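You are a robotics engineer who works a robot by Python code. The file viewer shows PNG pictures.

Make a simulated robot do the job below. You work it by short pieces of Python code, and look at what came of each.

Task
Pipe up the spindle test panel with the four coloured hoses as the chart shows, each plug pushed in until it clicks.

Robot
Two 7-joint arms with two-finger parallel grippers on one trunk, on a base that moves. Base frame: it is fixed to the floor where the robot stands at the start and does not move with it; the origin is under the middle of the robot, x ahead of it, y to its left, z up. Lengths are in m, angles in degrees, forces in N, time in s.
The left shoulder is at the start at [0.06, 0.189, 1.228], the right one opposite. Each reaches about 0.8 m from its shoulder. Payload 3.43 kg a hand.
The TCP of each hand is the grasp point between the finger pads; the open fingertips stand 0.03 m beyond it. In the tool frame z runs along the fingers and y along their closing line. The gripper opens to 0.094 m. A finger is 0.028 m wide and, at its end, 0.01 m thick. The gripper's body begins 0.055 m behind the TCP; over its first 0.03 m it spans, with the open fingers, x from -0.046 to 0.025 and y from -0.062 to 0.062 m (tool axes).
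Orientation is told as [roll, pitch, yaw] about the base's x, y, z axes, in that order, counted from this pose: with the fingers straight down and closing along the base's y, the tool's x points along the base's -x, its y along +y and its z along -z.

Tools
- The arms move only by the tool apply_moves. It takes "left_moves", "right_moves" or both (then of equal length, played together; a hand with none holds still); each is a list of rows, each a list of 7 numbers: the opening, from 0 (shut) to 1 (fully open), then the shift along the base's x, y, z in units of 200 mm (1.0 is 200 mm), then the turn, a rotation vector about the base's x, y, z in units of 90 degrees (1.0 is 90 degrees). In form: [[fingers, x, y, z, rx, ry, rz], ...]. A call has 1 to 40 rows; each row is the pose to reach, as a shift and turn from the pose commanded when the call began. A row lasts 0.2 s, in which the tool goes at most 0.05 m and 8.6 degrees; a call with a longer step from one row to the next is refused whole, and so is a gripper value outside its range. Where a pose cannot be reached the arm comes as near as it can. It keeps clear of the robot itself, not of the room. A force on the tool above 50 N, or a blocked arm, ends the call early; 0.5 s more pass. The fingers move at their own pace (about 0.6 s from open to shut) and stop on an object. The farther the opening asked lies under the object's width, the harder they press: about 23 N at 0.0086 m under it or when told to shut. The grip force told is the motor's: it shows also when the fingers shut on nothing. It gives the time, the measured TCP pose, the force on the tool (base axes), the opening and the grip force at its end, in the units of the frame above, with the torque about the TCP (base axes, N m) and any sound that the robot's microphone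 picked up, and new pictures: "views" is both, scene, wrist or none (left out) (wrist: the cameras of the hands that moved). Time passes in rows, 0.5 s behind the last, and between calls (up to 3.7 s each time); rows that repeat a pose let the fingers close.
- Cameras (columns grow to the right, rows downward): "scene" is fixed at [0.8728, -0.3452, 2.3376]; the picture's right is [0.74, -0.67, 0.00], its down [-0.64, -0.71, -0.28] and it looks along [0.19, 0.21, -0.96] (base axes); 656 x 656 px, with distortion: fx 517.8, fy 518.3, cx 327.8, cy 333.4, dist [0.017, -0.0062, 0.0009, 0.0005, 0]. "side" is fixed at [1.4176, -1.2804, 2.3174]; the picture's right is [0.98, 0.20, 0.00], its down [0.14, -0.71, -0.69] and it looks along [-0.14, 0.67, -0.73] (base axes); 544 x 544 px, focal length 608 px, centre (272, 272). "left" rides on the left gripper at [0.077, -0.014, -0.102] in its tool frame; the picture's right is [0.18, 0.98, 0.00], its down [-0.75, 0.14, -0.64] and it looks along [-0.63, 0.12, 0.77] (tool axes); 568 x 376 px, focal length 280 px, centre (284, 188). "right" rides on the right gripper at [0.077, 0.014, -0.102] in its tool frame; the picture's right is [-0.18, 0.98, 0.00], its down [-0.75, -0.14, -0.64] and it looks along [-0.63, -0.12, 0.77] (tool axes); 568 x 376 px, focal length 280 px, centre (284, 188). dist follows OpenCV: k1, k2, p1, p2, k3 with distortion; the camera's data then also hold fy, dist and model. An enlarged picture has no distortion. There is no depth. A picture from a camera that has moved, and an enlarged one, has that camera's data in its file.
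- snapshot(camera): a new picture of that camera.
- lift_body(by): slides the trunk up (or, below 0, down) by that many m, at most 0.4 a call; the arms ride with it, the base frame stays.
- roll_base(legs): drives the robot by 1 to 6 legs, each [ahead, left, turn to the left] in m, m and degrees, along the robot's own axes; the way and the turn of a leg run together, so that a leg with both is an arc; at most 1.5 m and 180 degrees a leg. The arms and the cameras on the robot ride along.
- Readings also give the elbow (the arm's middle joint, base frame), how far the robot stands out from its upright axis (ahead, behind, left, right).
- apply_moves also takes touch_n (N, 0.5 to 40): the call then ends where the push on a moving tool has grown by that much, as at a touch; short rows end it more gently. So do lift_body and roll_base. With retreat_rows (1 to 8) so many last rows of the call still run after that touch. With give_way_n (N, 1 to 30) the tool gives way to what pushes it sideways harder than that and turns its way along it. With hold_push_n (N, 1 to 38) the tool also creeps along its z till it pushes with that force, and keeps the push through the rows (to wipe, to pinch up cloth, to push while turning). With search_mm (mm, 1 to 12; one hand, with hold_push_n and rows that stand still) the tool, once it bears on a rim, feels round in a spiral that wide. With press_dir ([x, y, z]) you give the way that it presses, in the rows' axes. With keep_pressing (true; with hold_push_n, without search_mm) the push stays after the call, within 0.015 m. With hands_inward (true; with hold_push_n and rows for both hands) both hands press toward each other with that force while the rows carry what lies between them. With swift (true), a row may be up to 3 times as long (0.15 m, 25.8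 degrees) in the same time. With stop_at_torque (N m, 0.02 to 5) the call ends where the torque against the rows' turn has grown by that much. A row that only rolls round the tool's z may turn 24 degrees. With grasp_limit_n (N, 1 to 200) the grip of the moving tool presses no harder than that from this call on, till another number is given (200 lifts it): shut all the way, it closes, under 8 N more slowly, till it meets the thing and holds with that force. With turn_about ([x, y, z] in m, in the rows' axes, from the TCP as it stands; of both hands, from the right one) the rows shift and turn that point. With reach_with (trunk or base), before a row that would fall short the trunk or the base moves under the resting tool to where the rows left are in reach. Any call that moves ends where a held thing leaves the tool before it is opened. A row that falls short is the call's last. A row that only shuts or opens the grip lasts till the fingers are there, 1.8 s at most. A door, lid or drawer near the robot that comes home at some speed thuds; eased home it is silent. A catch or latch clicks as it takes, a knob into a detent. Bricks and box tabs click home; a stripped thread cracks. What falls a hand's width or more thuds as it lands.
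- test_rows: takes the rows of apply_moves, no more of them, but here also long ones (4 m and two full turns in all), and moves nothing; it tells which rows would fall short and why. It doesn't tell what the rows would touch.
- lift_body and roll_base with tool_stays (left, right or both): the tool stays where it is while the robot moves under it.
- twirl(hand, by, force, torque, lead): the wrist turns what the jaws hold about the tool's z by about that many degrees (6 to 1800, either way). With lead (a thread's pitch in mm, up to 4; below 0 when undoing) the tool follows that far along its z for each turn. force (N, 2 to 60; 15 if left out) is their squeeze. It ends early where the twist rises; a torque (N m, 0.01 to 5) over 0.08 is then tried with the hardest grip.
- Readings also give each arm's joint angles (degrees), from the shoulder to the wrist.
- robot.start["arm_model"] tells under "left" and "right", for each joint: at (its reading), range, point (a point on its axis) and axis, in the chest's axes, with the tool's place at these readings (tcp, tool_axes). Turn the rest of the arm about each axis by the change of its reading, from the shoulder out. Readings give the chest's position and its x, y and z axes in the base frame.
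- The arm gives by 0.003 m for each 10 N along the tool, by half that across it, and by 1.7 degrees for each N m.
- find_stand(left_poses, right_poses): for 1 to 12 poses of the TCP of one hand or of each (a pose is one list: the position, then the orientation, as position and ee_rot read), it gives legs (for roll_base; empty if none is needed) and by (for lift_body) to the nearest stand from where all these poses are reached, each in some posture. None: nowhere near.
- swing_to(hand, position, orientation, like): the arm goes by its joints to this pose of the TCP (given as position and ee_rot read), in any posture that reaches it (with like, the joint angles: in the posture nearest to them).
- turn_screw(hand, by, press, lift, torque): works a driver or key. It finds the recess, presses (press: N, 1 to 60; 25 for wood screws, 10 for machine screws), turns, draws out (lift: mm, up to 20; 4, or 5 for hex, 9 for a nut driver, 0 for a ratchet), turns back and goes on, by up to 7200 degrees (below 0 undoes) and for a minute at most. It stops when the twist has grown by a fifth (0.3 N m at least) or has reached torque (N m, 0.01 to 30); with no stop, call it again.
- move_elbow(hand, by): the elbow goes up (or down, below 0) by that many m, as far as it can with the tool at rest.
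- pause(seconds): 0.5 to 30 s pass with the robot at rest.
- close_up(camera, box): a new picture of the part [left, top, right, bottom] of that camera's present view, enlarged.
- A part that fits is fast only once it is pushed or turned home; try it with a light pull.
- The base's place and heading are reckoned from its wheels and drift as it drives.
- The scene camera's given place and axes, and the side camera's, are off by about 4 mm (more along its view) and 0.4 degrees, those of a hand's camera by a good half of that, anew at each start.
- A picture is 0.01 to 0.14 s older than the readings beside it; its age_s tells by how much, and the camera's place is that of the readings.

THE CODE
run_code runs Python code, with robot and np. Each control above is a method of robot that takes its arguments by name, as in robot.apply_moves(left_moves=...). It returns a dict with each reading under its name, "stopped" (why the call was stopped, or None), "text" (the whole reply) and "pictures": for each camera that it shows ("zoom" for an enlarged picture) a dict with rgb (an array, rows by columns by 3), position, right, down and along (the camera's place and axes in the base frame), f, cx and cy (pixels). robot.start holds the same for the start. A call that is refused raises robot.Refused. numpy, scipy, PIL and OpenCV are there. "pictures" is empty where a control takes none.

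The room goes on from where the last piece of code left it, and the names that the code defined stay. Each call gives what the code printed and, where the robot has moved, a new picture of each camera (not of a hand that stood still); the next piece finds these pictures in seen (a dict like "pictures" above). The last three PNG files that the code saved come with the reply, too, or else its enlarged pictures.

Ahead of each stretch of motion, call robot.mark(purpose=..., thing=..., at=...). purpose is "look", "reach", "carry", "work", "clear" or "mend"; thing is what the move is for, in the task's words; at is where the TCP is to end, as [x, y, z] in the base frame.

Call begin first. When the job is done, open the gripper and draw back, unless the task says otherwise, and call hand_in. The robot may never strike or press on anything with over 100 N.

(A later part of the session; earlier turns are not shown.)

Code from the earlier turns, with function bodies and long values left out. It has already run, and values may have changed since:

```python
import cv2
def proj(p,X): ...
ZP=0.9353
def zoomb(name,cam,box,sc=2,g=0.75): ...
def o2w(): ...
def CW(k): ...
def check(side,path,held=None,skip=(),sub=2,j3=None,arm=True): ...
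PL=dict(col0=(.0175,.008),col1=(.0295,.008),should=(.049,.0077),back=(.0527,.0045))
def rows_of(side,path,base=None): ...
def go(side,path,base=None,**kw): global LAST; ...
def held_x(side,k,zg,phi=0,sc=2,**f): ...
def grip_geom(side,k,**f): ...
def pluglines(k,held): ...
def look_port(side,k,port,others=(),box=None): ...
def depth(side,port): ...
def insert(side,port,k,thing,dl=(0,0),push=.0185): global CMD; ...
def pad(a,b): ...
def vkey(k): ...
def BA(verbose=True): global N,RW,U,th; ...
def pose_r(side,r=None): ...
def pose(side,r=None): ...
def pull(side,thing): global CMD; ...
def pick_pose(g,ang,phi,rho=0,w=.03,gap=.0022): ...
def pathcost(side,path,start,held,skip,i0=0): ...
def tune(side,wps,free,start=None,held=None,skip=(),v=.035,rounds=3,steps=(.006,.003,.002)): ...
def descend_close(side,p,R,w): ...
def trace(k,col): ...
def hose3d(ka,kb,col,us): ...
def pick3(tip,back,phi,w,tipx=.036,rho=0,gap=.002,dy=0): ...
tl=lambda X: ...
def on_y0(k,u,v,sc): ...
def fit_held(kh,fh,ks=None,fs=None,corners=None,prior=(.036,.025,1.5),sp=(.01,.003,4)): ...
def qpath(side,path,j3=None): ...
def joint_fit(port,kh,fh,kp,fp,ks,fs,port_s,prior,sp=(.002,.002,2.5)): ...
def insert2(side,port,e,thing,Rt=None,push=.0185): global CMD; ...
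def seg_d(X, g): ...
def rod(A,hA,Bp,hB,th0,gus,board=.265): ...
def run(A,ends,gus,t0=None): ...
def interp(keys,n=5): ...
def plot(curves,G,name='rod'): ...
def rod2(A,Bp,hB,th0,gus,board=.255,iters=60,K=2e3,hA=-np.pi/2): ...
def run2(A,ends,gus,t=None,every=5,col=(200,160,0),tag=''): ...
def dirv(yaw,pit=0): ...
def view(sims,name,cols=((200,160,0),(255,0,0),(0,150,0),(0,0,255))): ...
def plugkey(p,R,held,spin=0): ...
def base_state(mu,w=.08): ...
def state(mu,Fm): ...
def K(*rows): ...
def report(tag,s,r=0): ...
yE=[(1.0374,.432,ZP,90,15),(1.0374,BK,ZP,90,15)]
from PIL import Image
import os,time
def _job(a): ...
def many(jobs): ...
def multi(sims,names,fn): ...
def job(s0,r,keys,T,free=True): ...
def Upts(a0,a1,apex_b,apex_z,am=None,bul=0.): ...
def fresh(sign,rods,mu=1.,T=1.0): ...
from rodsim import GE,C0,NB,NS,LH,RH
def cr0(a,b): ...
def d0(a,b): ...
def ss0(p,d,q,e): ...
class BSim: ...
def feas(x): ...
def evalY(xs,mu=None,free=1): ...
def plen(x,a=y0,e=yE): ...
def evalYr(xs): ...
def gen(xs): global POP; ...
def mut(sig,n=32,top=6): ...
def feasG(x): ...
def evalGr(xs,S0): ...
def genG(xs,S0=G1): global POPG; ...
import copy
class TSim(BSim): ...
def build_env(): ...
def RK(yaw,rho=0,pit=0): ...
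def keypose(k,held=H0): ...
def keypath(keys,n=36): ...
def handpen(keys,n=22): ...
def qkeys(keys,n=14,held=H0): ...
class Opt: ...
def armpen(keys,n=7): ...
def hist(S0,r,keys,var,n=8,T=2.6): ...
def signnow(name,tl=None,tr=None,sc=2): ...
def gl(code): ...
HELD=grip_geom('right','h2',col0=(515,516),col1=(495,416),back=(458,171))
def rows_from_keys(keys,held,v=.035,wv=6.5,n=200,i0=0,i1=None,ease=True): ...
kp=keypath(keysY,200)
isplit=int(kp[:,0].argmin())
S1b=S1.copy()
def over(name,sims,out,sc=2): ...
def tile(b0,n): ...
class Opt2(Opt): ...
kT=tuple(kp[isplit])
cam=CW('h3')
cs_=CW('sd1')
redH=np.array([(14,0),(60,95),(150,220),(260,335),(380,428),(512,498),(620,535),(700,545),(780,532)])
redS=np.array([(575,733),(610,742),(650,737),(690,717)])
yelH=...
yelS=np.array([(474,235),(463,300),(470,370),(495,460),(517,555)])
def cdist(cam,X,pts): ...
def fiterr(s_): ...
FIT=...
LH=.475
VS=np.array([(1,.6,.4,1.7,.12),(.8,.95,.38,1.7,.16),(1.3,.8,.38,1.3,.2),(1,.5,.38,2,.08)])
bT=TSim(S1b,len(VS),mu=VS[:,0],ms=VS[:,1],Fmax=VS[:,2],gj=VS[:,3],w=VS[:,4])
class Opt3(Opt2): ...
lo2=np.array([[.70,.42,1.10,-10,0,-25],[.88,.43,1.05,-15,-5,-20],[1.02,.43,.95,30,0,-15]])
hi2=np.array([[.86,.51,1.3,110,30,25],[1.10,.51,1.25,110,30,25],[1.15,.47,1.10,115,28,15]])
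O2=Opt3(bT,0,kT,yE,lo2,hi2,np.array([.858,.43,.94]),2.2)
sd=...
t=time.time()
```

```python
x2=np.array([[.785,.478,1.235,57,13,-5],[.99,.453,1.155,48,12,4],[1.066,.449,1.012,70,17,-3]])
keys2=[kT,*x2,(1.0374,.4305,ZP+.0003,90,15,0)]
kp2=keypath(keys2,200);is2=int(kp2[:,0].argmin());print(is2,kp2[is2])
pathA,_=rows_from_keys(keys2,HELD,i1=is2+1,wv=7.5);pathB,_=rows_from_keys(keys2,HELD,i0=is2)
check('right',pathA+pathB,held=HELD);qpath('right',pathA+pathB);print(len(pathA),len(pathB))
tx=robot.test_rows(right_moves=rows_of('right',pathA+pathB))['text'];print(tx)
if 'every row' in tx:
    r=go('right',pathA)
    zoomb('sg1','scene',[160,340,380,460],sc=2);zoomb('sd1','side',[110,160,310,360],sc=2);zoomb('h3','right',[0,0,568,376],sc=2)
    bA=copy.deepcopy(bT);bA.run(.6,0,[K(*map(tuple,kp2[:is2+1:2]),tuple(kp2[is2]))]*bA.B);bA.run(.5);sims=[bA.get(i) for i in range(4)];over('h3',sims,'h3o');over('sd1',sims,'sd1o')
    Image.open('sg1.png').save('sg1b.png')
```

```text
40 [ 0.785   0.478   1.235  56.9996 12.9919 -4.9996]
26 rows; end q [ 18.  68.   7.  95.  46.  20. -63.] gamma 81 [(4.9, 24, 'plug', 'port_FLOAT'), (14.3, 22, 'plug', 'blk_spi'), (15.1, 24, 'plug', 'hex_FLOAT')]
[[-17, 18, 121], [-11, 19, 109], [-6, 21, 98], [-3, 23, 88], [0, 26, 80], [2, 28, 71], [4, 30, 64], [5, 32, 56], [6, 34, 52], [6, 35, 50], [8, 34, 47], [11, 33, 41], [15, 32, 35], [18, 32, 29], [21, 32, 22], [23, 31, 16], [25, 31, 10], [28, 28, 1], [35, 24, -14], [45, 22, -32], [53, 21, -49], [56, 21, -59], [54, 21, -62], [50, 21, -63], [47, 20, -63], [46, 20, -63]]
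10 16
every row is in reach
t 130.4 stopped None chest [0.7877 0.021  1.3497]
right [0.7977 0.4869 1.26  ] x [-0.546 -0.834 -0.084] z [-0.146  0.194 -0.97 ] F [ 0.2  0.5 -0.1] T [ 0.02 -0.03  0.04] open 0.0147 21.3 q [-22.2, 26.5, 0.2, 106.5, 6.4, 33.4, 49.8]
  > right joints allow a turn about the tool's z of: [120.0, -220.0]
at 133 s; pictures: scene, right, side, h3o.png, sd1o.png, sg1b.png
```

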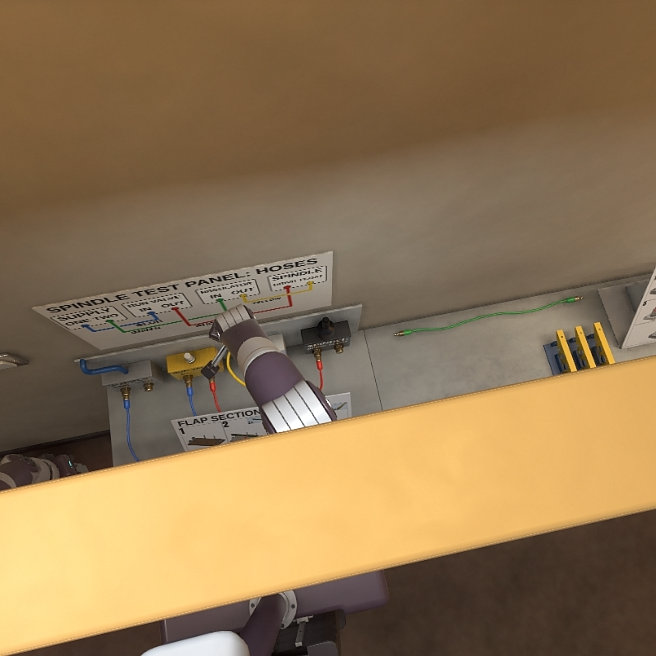

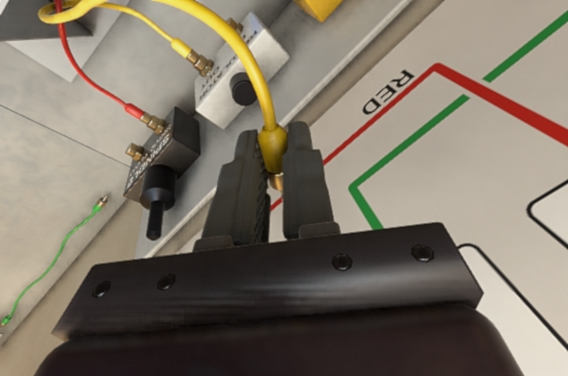

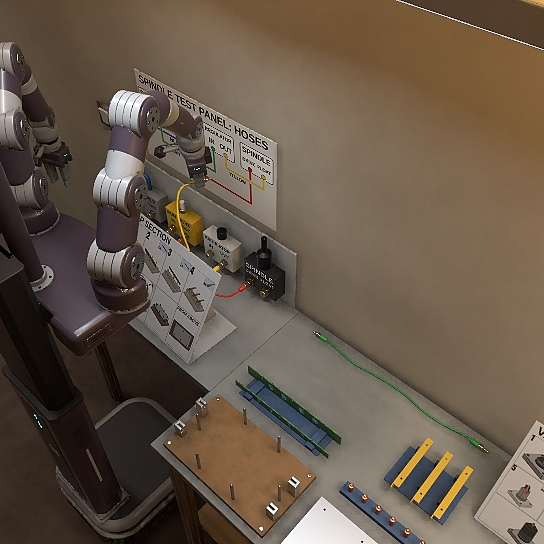

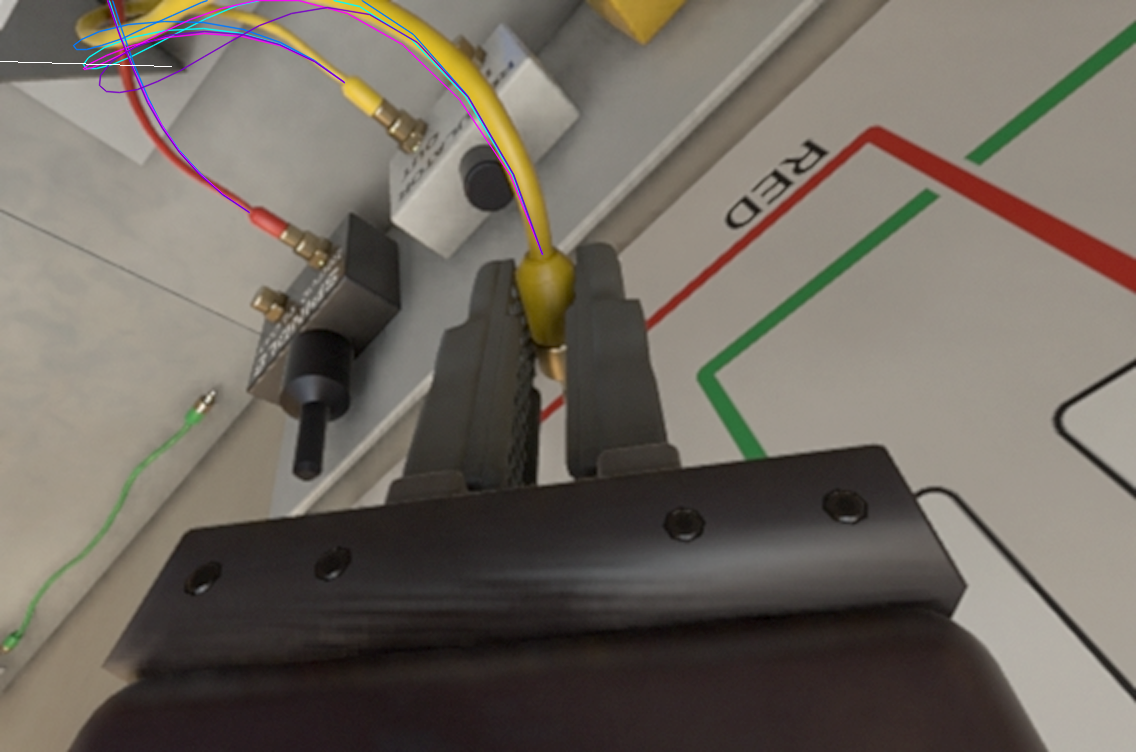

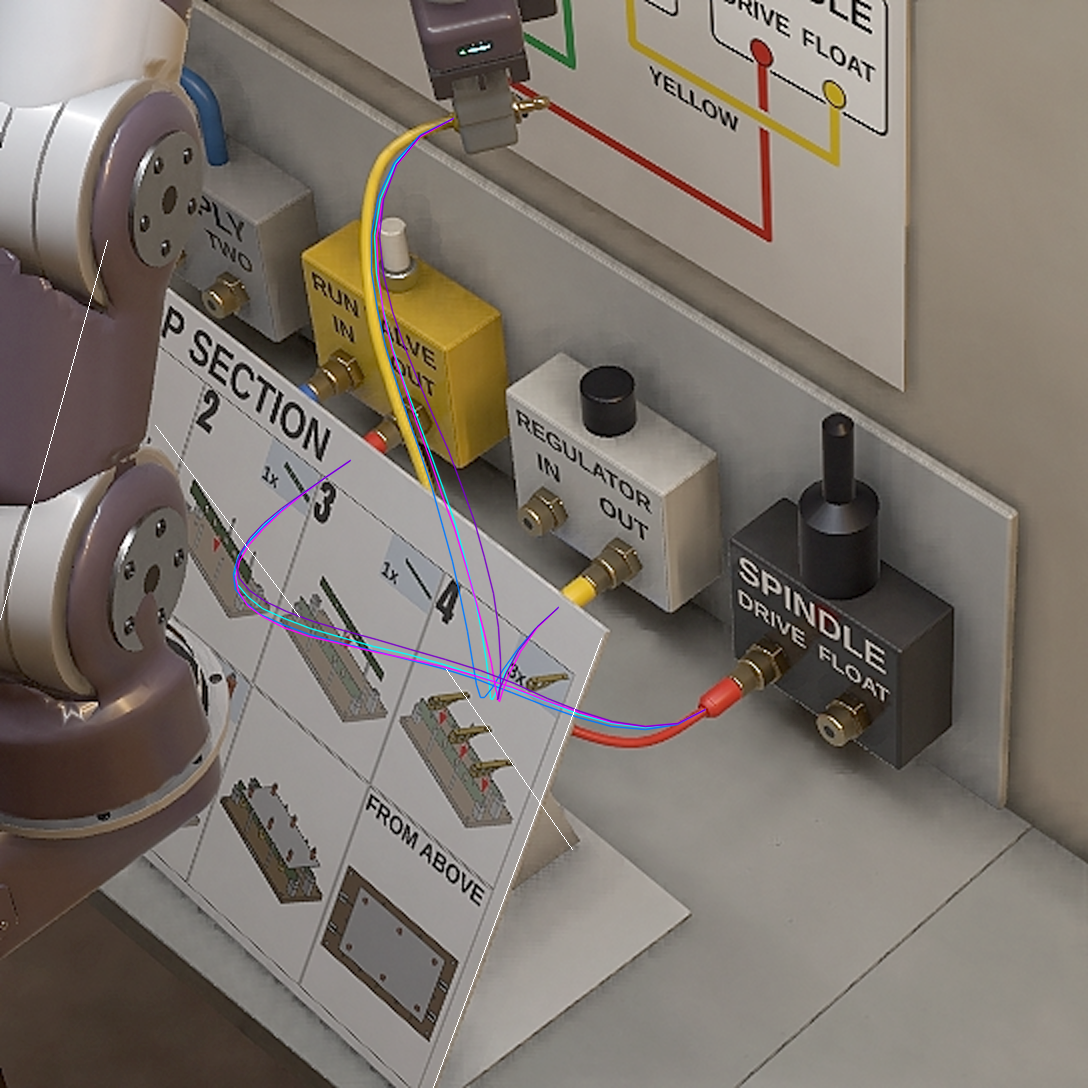

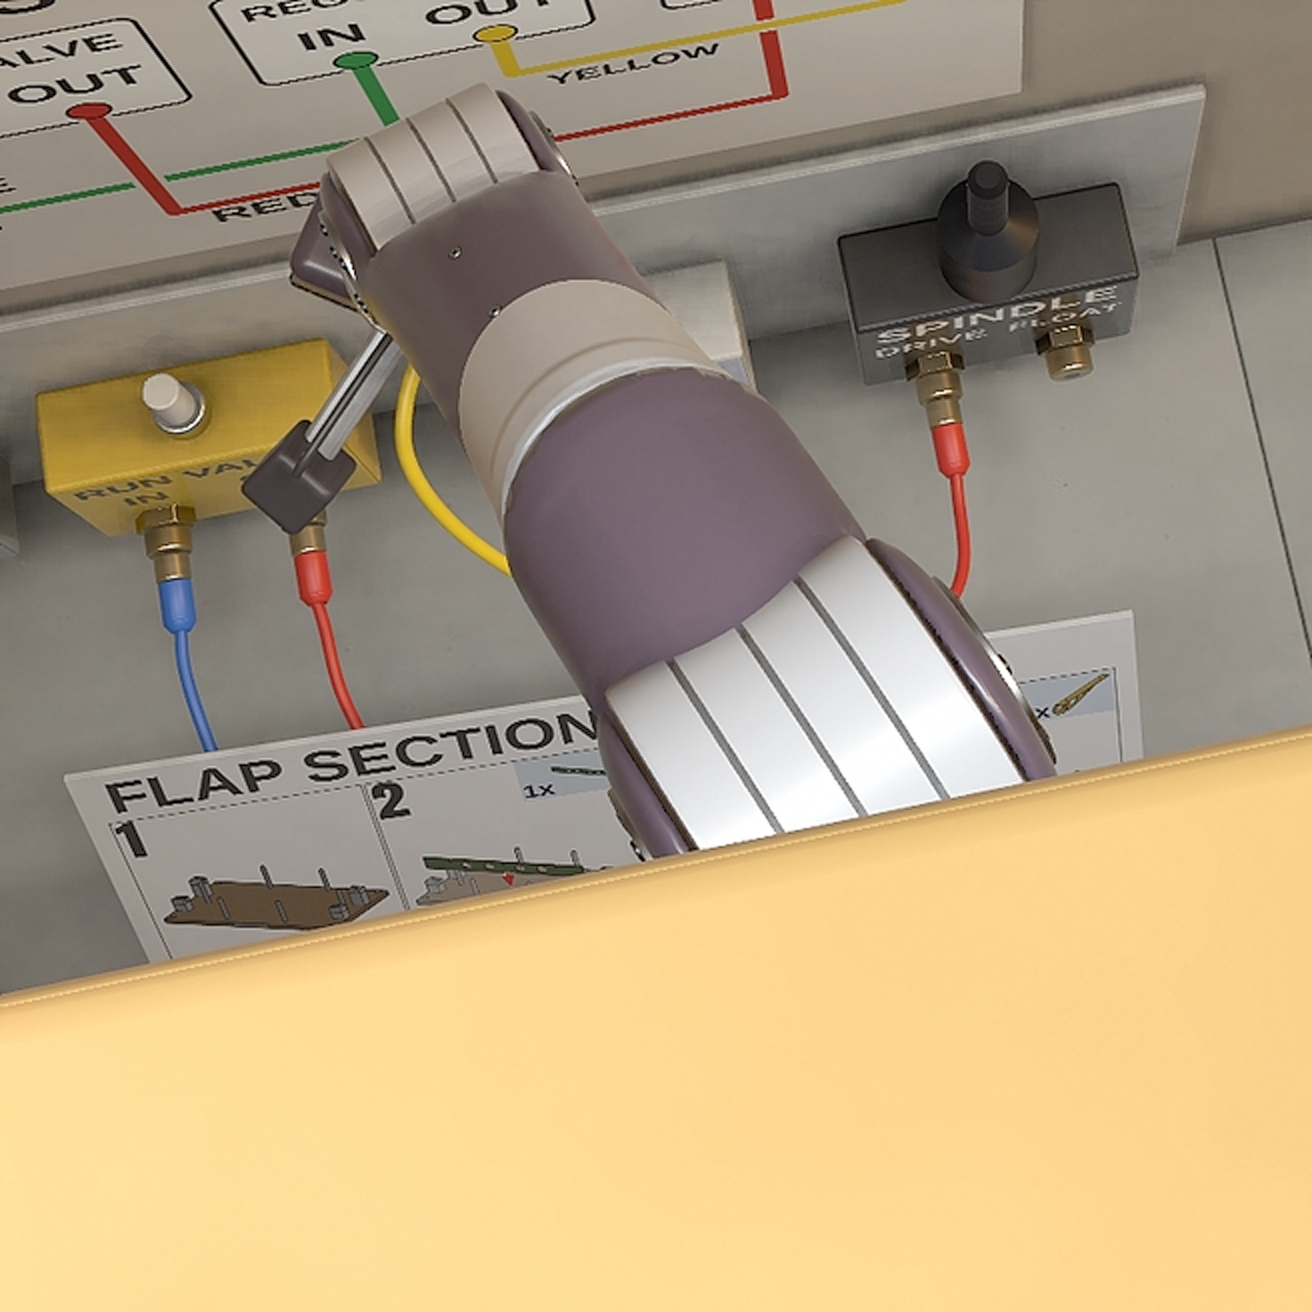

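```python
VS2=np.array([(1,.6,.4,1.7,.12),(.8,.95,.38,1.7,.16),(1.3,.8,.38,1.3,.2),(1,.5,.38,1.2,.26),(2,.8,.4,1,.08),(.8,.8,.45,1.4,.26)])
yelS2=np.array([(450,123),(400,140),(372,200),(370,290),(392,390),(425,485)]);yelH2=np.array([(340,78),(300,45),(240,15),(85,32),(140,22),(200,2),(390,8),(460,70),(520,170)]);redS2=np.array([(575,730),(610,742),(650,738),(690,718)])
cam=CW('h3');cs_=CW('sd1');BA_={}
for LH in(.475,.488):
    DS=LH/NS
    b=TSim(S1b,len(VS2),mu=VS2[:,0],ms=VS2[:,1],Fmax=VS2[:,2],gj=VS2[:,3],w=VS2[:,4]);b.free[:]=0;b.run(.4);b.run(2.4,0,[K(*map(tuple,kp[:isplit+1:3]),tuple(kp[isplit]))]*b.B);b.run(.3)
    b.run(.8,0,[K(*map(tuple,kp2[:is2+1:2]),tuple(kp2[is2]))]*b.B);b.run(.4);b.free[:]=1;BA_[LH]=copy.deepcopy(b)
    print([[round(cdist(cam,s_.X[0],yelH2)),round(cdist(cs_,s_.X[0],yelS2)),round(cdist(cs_,s_.X[1],redS2))] for s_ in map(b.get,range(b.B))])
    b.run(2.,0,[K(*map(tuple,kp2[is2::3]),*yE)]*b.B);b.run(.5);b.rep(str(LH))
```

```text
[[14, 12, 13], [7, 6, 11], [19, 12, 15], [12, 6, 12], [29, 16, 18], [11, 6, 11]]
0.475
  mu 1.0 ms 0.6 Fmax 0.4 gj 1.7 | c [ -8. -20.] rot -3.6 tilt 0.0 max 0.0 Mt/Mr 0.23 F [ 0.25 -0.2  -0.24] Fz 0.16
  mu 0.8 ms 0.95 Fmax 0.38 gj 1.7 | c [ -8. -20.] rot -3.6 tilt 0.0 max 0.0 Mt/Mr 0.55 F [ 0.23 -0.23 -0.26] Fz 0.15
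  mu 1.3 ms 0.8 Fmax 0.38 gj 1.3 | c [ -8. -20.] rot -3.6 tilt 0.0 max 0.0 Mt/Mr -0.06 F [ 0.33 -0.15 -0.21] Fz 0.2
  mu 1.0 ms 0.5 Fmax 0.38 gj 1.2 | c [ -8. -20.] rot -3.6 tilt 0.0 max 0.0 Mt/Mr 0.02 F [ 0.29 -0.18 -0.2 ] Fz 0.2
  mu 2.0 ms 0.8 Fmax 0.4 gj 1.0 | c [ -8. -20.] rot -3.6 tilt 0.0 max 1.3 Mt/Mr 0.07 F [ 0.31 -0.14 -0.19] Fz 0.16
  mu 0.8 ms 0.8 Fmax 0.45 gj 1.4 | c [ -8. -20.] rot -3.6 tilt 0.0 max 0.0 Mt/Mr 0.2 F [ 0.27 -0.2  -0.25] Fz 0.19
[[19, 16, 12], [13, 12, 11], [24, 16, 13], [17, 10, 12], [29, 17, 16], [13, 8, 10]]
0.488
  mu 1.0 ms 0.6 Fmax 0.4 gj 1.7 | c [ -8. -20.] rot -3.6 tilt 0.0 max 0.0 Mt/Mr 0.19 F [ 0.29 -0.19 -0.24] Fz 0.15
  mu 0.8 ms 0.95 Fmax 0.38 gj 1.7 | c [ -8. -20.] rot -3.6 tilt 0.0 max 0.0 Mt/Mr 0.42 F [ 0.27 -0.2  -0.25] Fz 0.15
  mu 1.3 ms 0.8 Fmax 0.38 gj 1.3 | c [ -7. -20.] rot -3.6 tilt 0.0 max 0.0 Mt/Mr -0.13 F [ 0.32 -0.14 -0.16] Fz 0.2
  mu 1.0 ms 0.5 Fmax 0.38 gj 1.2 | c [ -8. -20.] rot -3.6 tilt 0.0 max 0.0 Mt/Mr 0.06 F [ 0.25 -0.19 -0.13] Fz 0.19
  mu 2.0 ms 0.8 Fmax 0.4 gj 1.0 | c [ -8. -20.] rot -3.6 tilt 0.0 max 2.6 Mt/Mr 0.25 F [ 0.21 -0.16 -0.11] Fz 0.12
  mu 0.8 ms 0.8 Fmax 0.45 gj 1.4 | c [ -8. -20.] rot -3.6 tilt 0.0 max 0.0 Mt/Mr 0.15 F [ 0.26 -0.2  -0.19] Fz 0.19
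at 133 s; pictures: none, as the robot has not moved
```

```python
im_=is2+int(np.argmin(np.abs(kp2[is2:,2]-1.085)));print(kp2[im_])
pathB1,_=rows_from_keys(keys2,HELD,i0=is2,i1=im_+1,v=.033)
check('right',pathB1,held=HELD)
r=go('right',pathB1)
zoomb('sg1','scene',[160,340,380,460],sc=2);zoomb('sd1','side',[150,190,350,390],sc=2)
LH=.475;DS=LH/NS;bB=copy.deepcopy(BA_[.475]);bB.run(1.3,0,[K(*map(tuple,kp2[is2:im_+1:3]),tuple(kp2[im_]))]*bB.B);bB.run(.4);sims=[bB.get(i) for i in(1,3,5)];over('sd1',sims,'sd1o')
```

```text
[ 1.0428  0.4511  1.0861 56.1766 14.6769  0.2523]
12 rows; end q [ 19.  45.   0. 114.  41.  22. -24.] gamma 70 []
t 137.5 stopped None chest [0.7891 0.0213 1.3509]
right [1.0595 0.4619 1.1092] x [-0.554 -0.832  0.007] z [-0.211  0.132 -0.968] F [-0.4  0.  -1. ] T [-0.05  0.01 -0.03] open 0.0147 21.7 q [19.4, 36.0, 17.3, 104.8, 38.3, 23.1, -21.2]
  > right joints allow a turn about the tool's z of: [190.0, -160.0]
at 137 s; pictures: scene, right, side, sg1.png, sd1.png, sd1o.png
```

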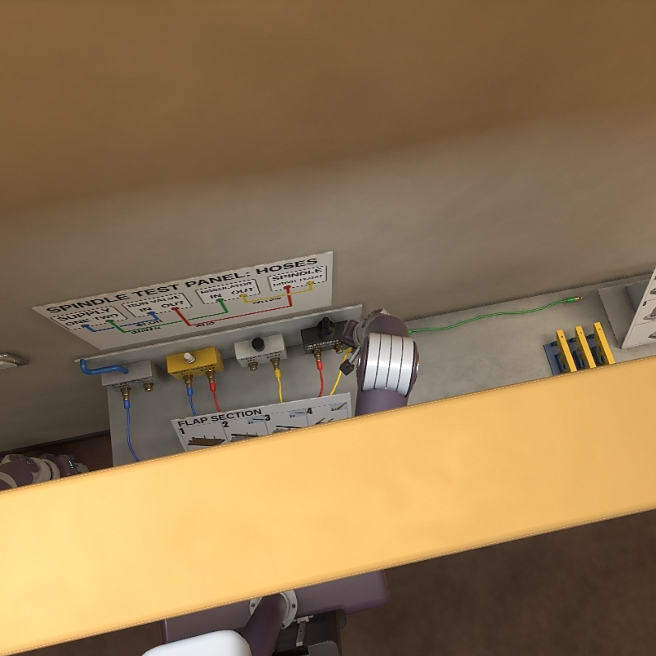

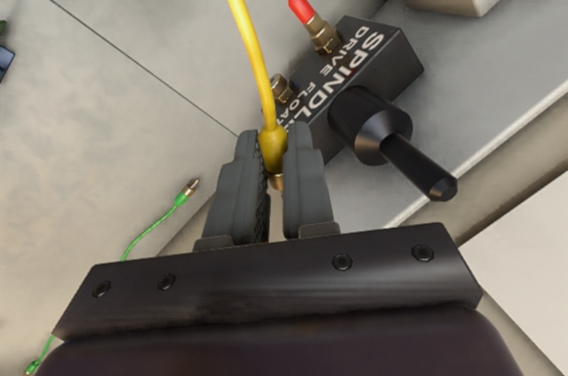

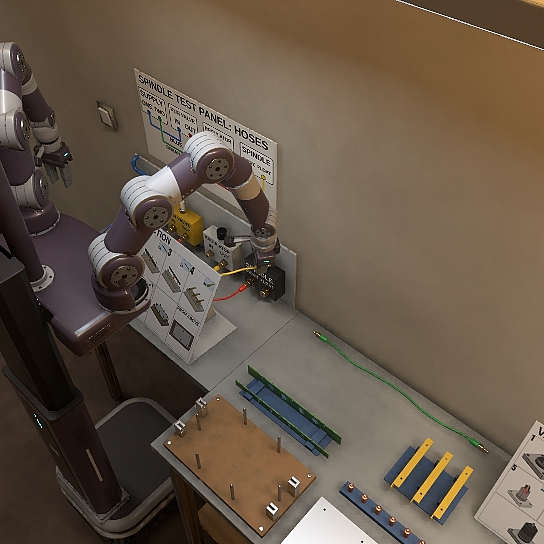

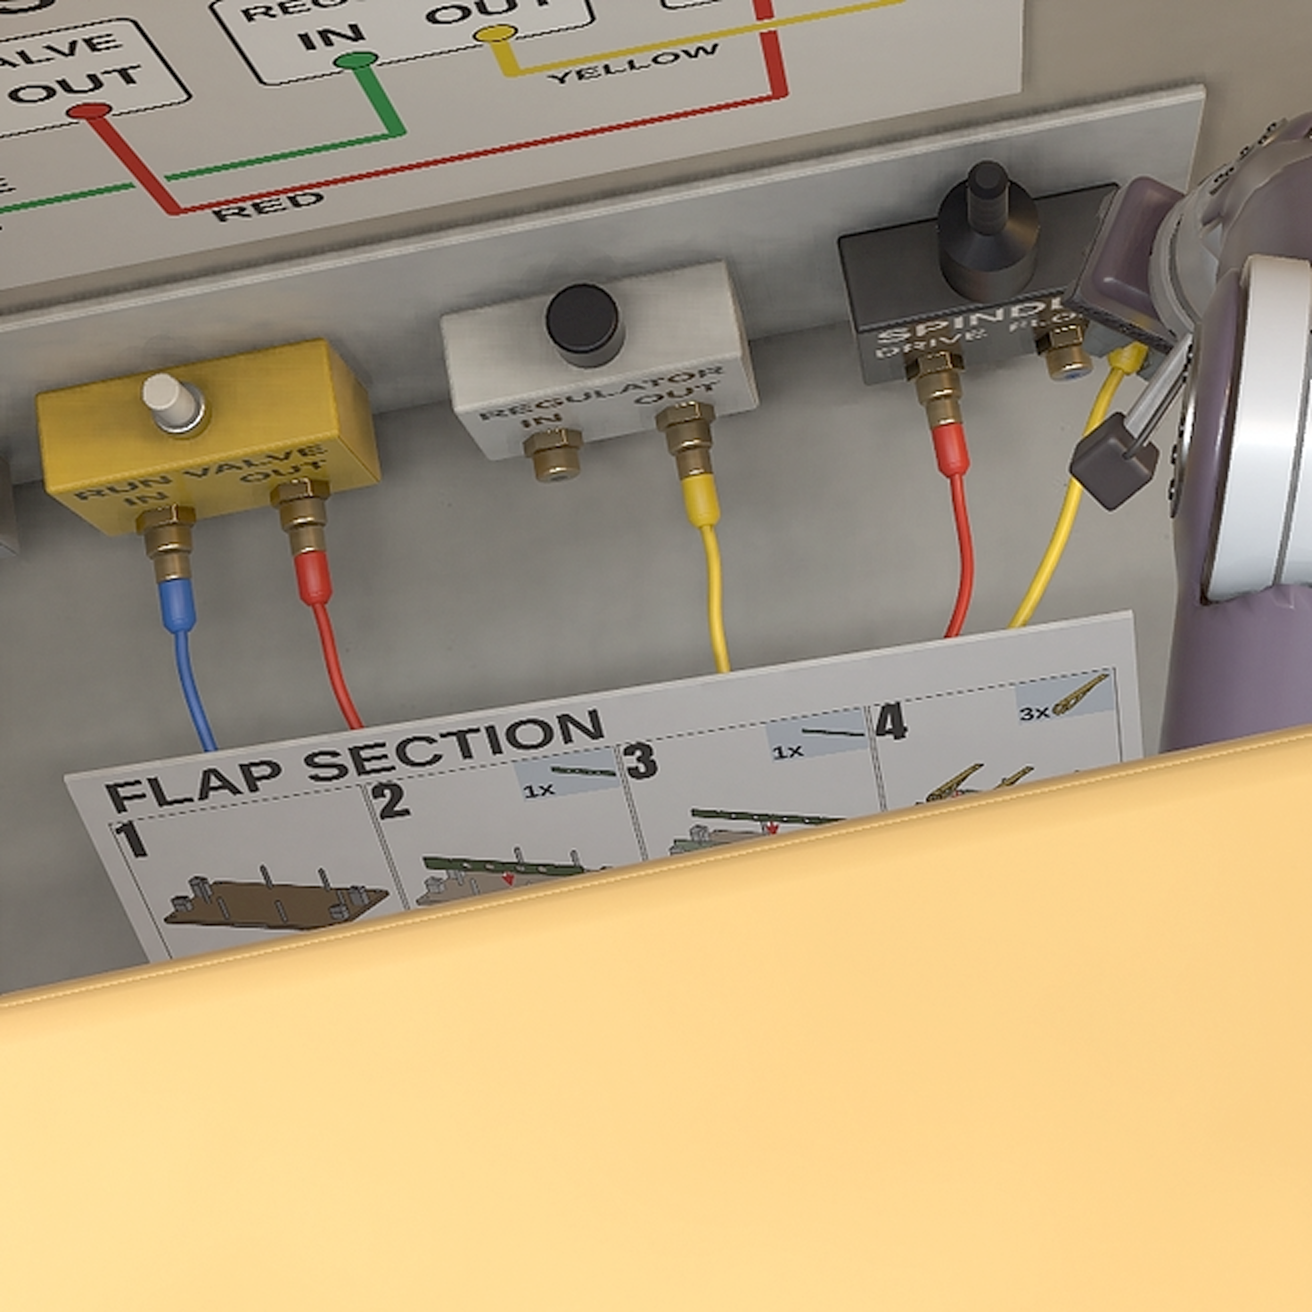

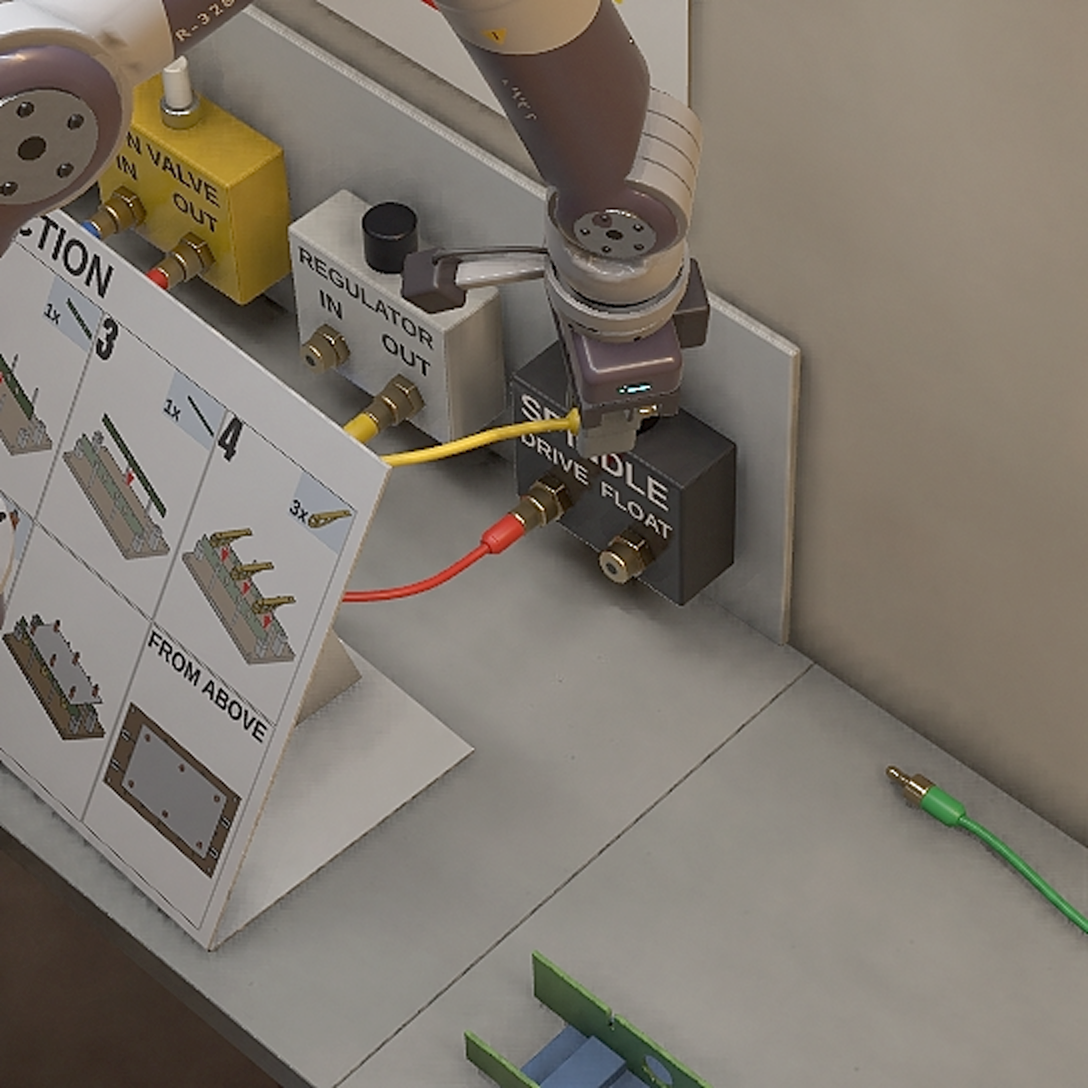

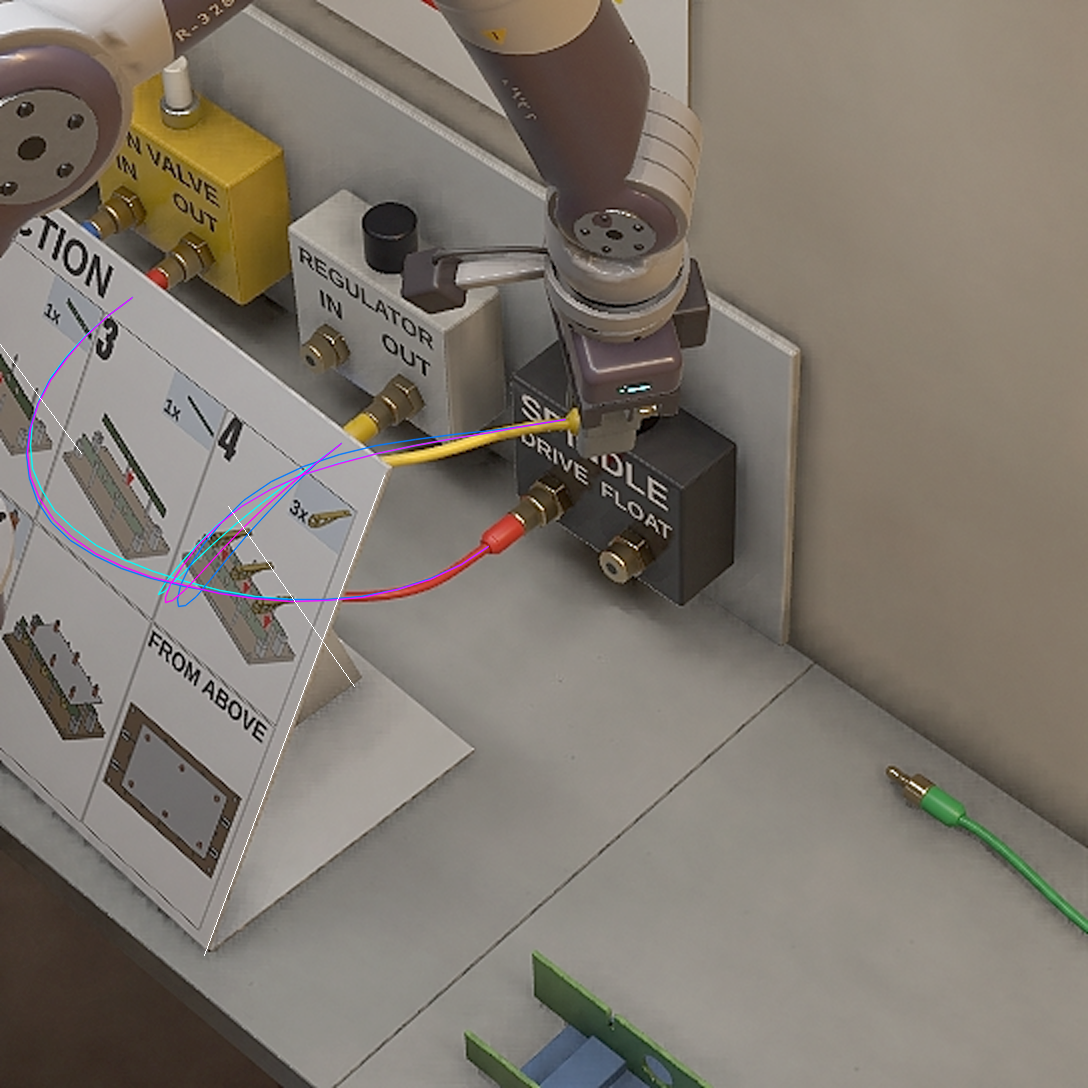

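```python
pathB2,_=rows_from_keys(keys2,HELD,i0=im_,v=.025)
check('right',pathB2,held=HELD)
r=go('right',pathB2)
zoomb('sg1','scene',[160,340,380,460],sc=2);zoomb('sd1','side',[230,250,300,320],sc=1.5)
look_port('right','h5','FLOAT',('DRIVE',))
```

```text
9 rows; end q [ 18.  63.  17.  89.  44.  21. -60.] gamma 79 [(3.7, 7, 'plug', 'port_FLOAT'), (14.1, 4, 'plug', 'blk_spi'), (15.7, 6, 'plug', 'hex_FLOAT')]
t 139.7 stopped None chest [0.7891 0.0223 1.3524]
right [1.0435 0.449  0.9558] x [ 0.002 -1.     0.   ] z [-0.264 -0.001 -0.964] F [ 0.4 -0.  -0.2] T [-0.05 -0.01  0.01] open 0.0147 21.0 q [18.0, 60.0, 24.4, 84.3, 43.2, 21.5, -59.7]
  > right joints allow a turn about the tool's z of: [230.0, -120.0]
tip-port [-0.0001 -0.0061 -0.    ] axis [-0.0013  1.      0.0005] {'FLOAT': array([476., 499.]), 'DRIVE': array([908., 355.])}
at 140 s; pictures: scene, right, side, sd1.png, h5.png, o1.png
```

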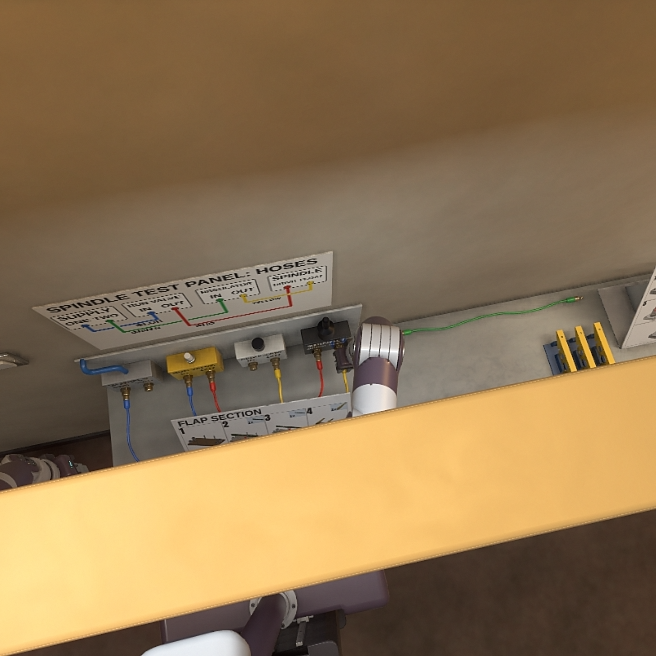

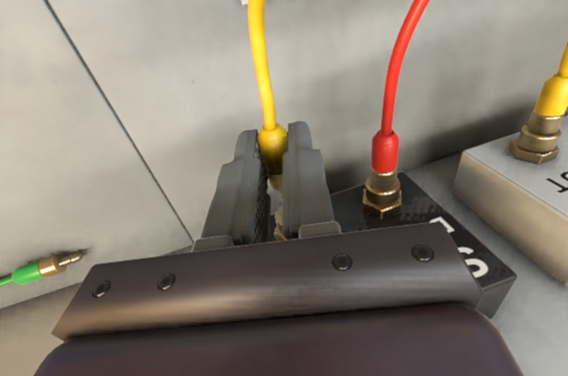

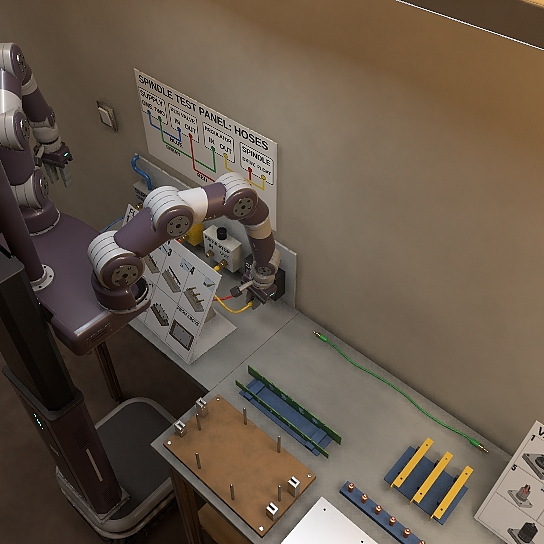

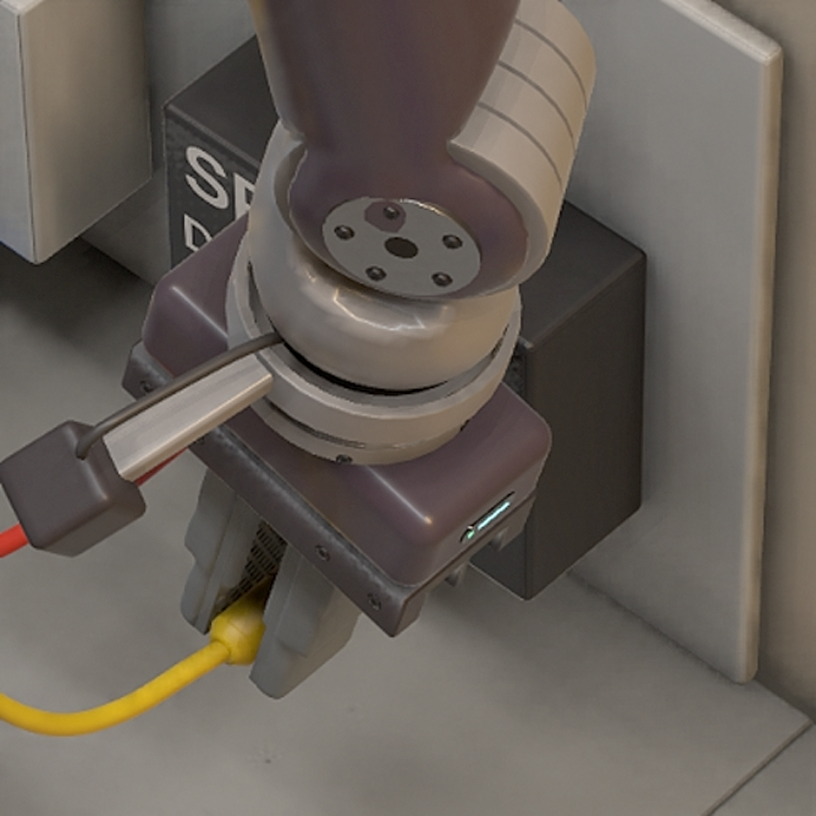

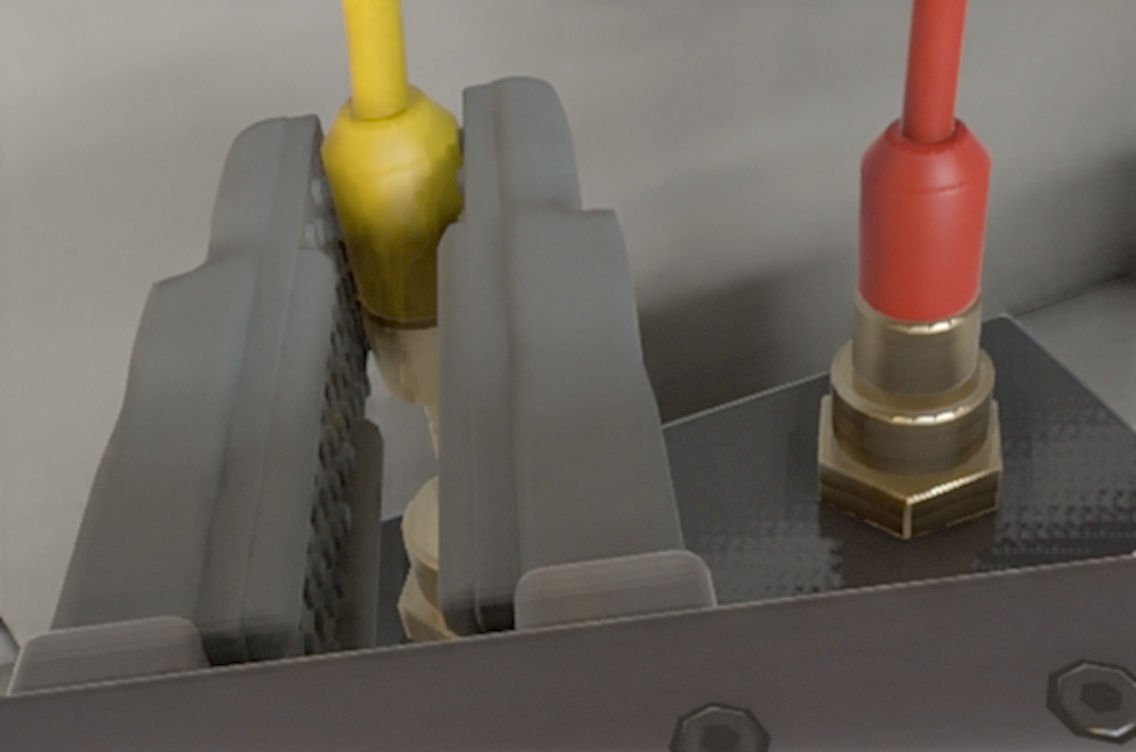

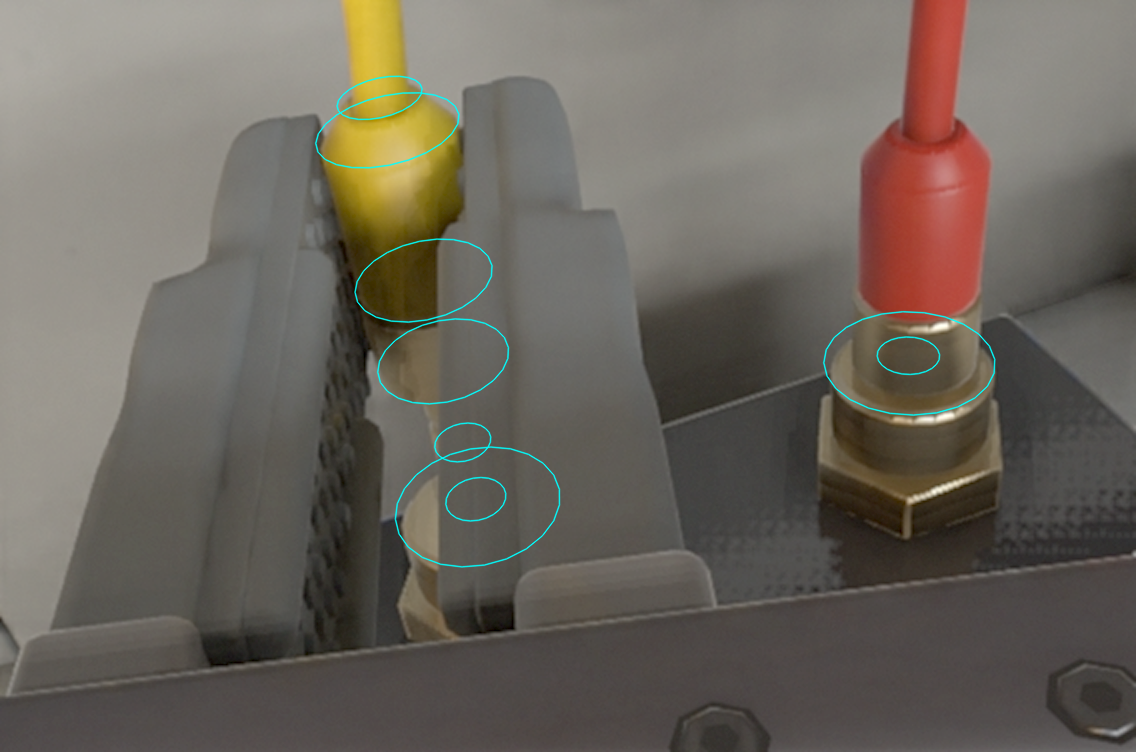

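```python
zoomb('h6','right',[190,100,390,232],sc=2,g=.55)
a_=np.array(Image.open('h2.png'))[60:660,330:680];b_=np.array(Image.open('h6.png'))[60:660,330:680]
im=np.hstack([a_,b_]);im=cv2.resize(im,None,fx=1.7,fy=1.7,interpolation=cv2.INTER_CUBIC)
for y_ in(171,240,416,516):cv2.line(im,(0,int((y_-60)*1.7)),(1190,int((y_-60)*1.7)),(0,255,255),1)
Image.fromarray(im).save('cmp.png'); print(PL)
```

```text
{'col0': (0.0175, 0.008), 'col1': (0.0295, 0.008), 'should': (0.049, 0.0077), 'back': (0.0527, 0.0045)}
at 140 s; pictures: h6.png, cmp.png
```

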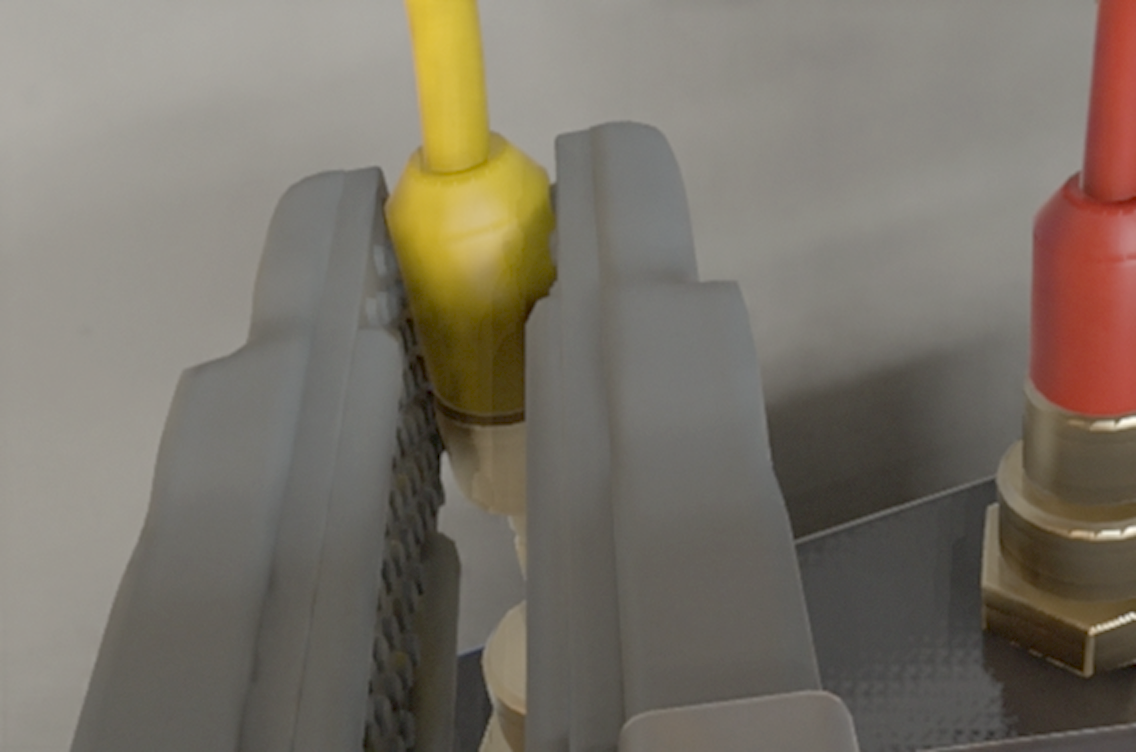

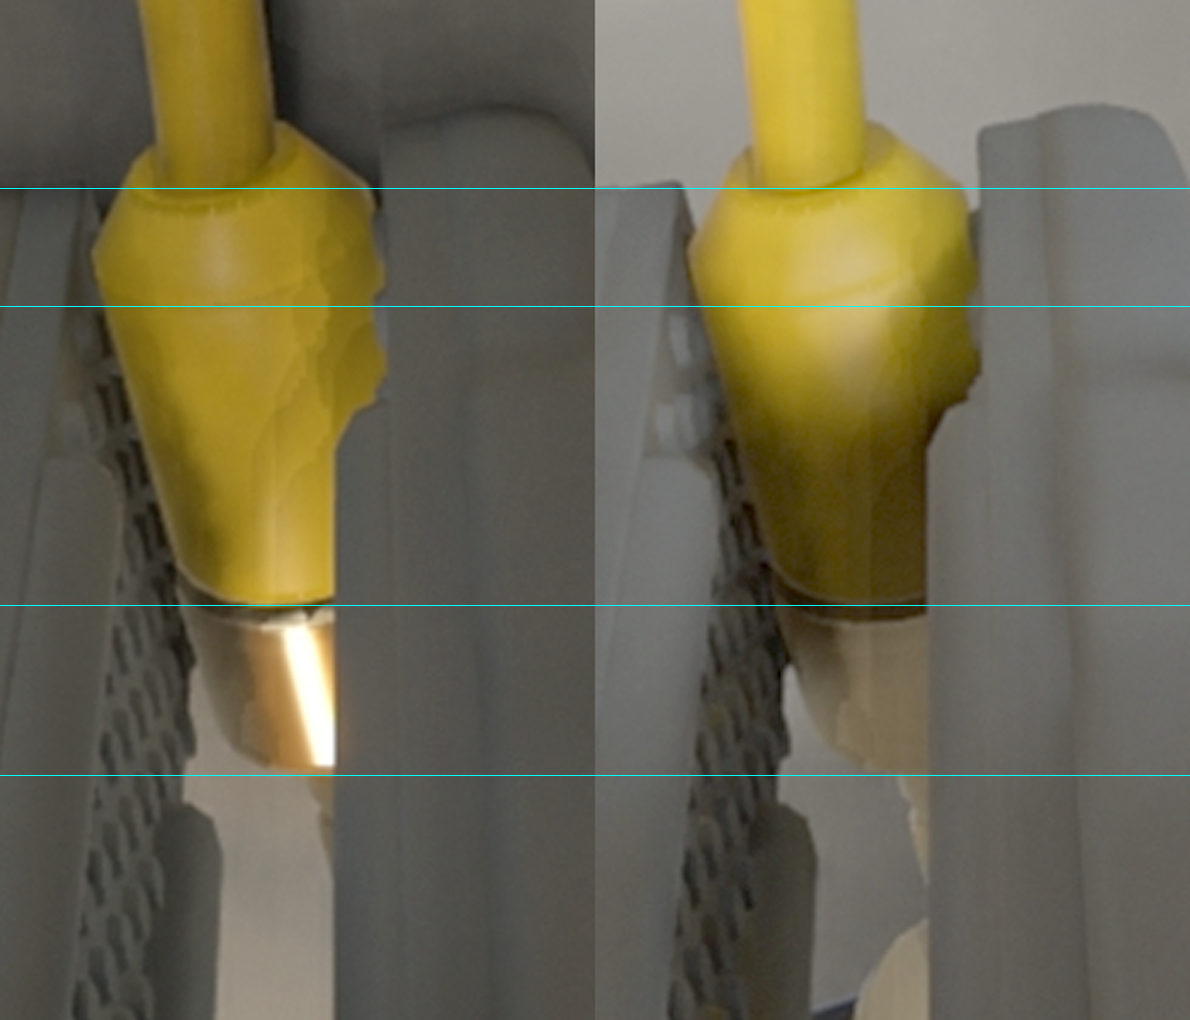

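```python
r=insert('right','FLOAT','h5','yellow hose plug into SPINDLE FLOAT',dl=(-.0006,0.0002))
zoomb('h6','right',[190,105,430,264],sc=2,g=.6)
```

```text
t 141.3 stopped stopped in row 5 (right hand): the force on the tool changed by as much as was asked; the commanded pose now lies on the row's line, as far along as the tool got chest [0.7893 0.0225 1.3524]
right [1.043  0.4631 0.9567] x [-0.003 -1.    -0.004] z [-0.264  0.004 -0.965] F [1.8 1.5 1.7] T [ 0.05  0.01 -0.1 ] open 0.0147 20.6 q [17.3, 61.7, 22.1, 82.7, 40.5, 22.9, -55.9]
  > right joints allow a turn about the tool's z of: [230.0, -130.0]
  > stopped in row 5 (right hand): the force on the tool changed by as much as was asked; the commanded pose now lies on the row's line, as far along as the tool got
depth [-0.0003  0.0078  0.0007]
t 143.4 stopped None chest [0.7902 0.0182 1.3513]
right [1.0423 0.4701 0.956 ] x [ 0.001 -1.     0.022] z [-0.268 -0.021 -0.963] F [  4.1 -16.4   2.5] T [-0.37 -0.06 -0.04] open 0.015 21.2 q [16.7, 64.6, 19.0, 80.5, 35.0, 25.8, -49.5]
  > right joints allow a turn about the tool's z of: [220.0, -130.0]
depth [-0.0012  0.0142 -0.0008]
at 143 s; pictures: scene, right, side, h6.png
```

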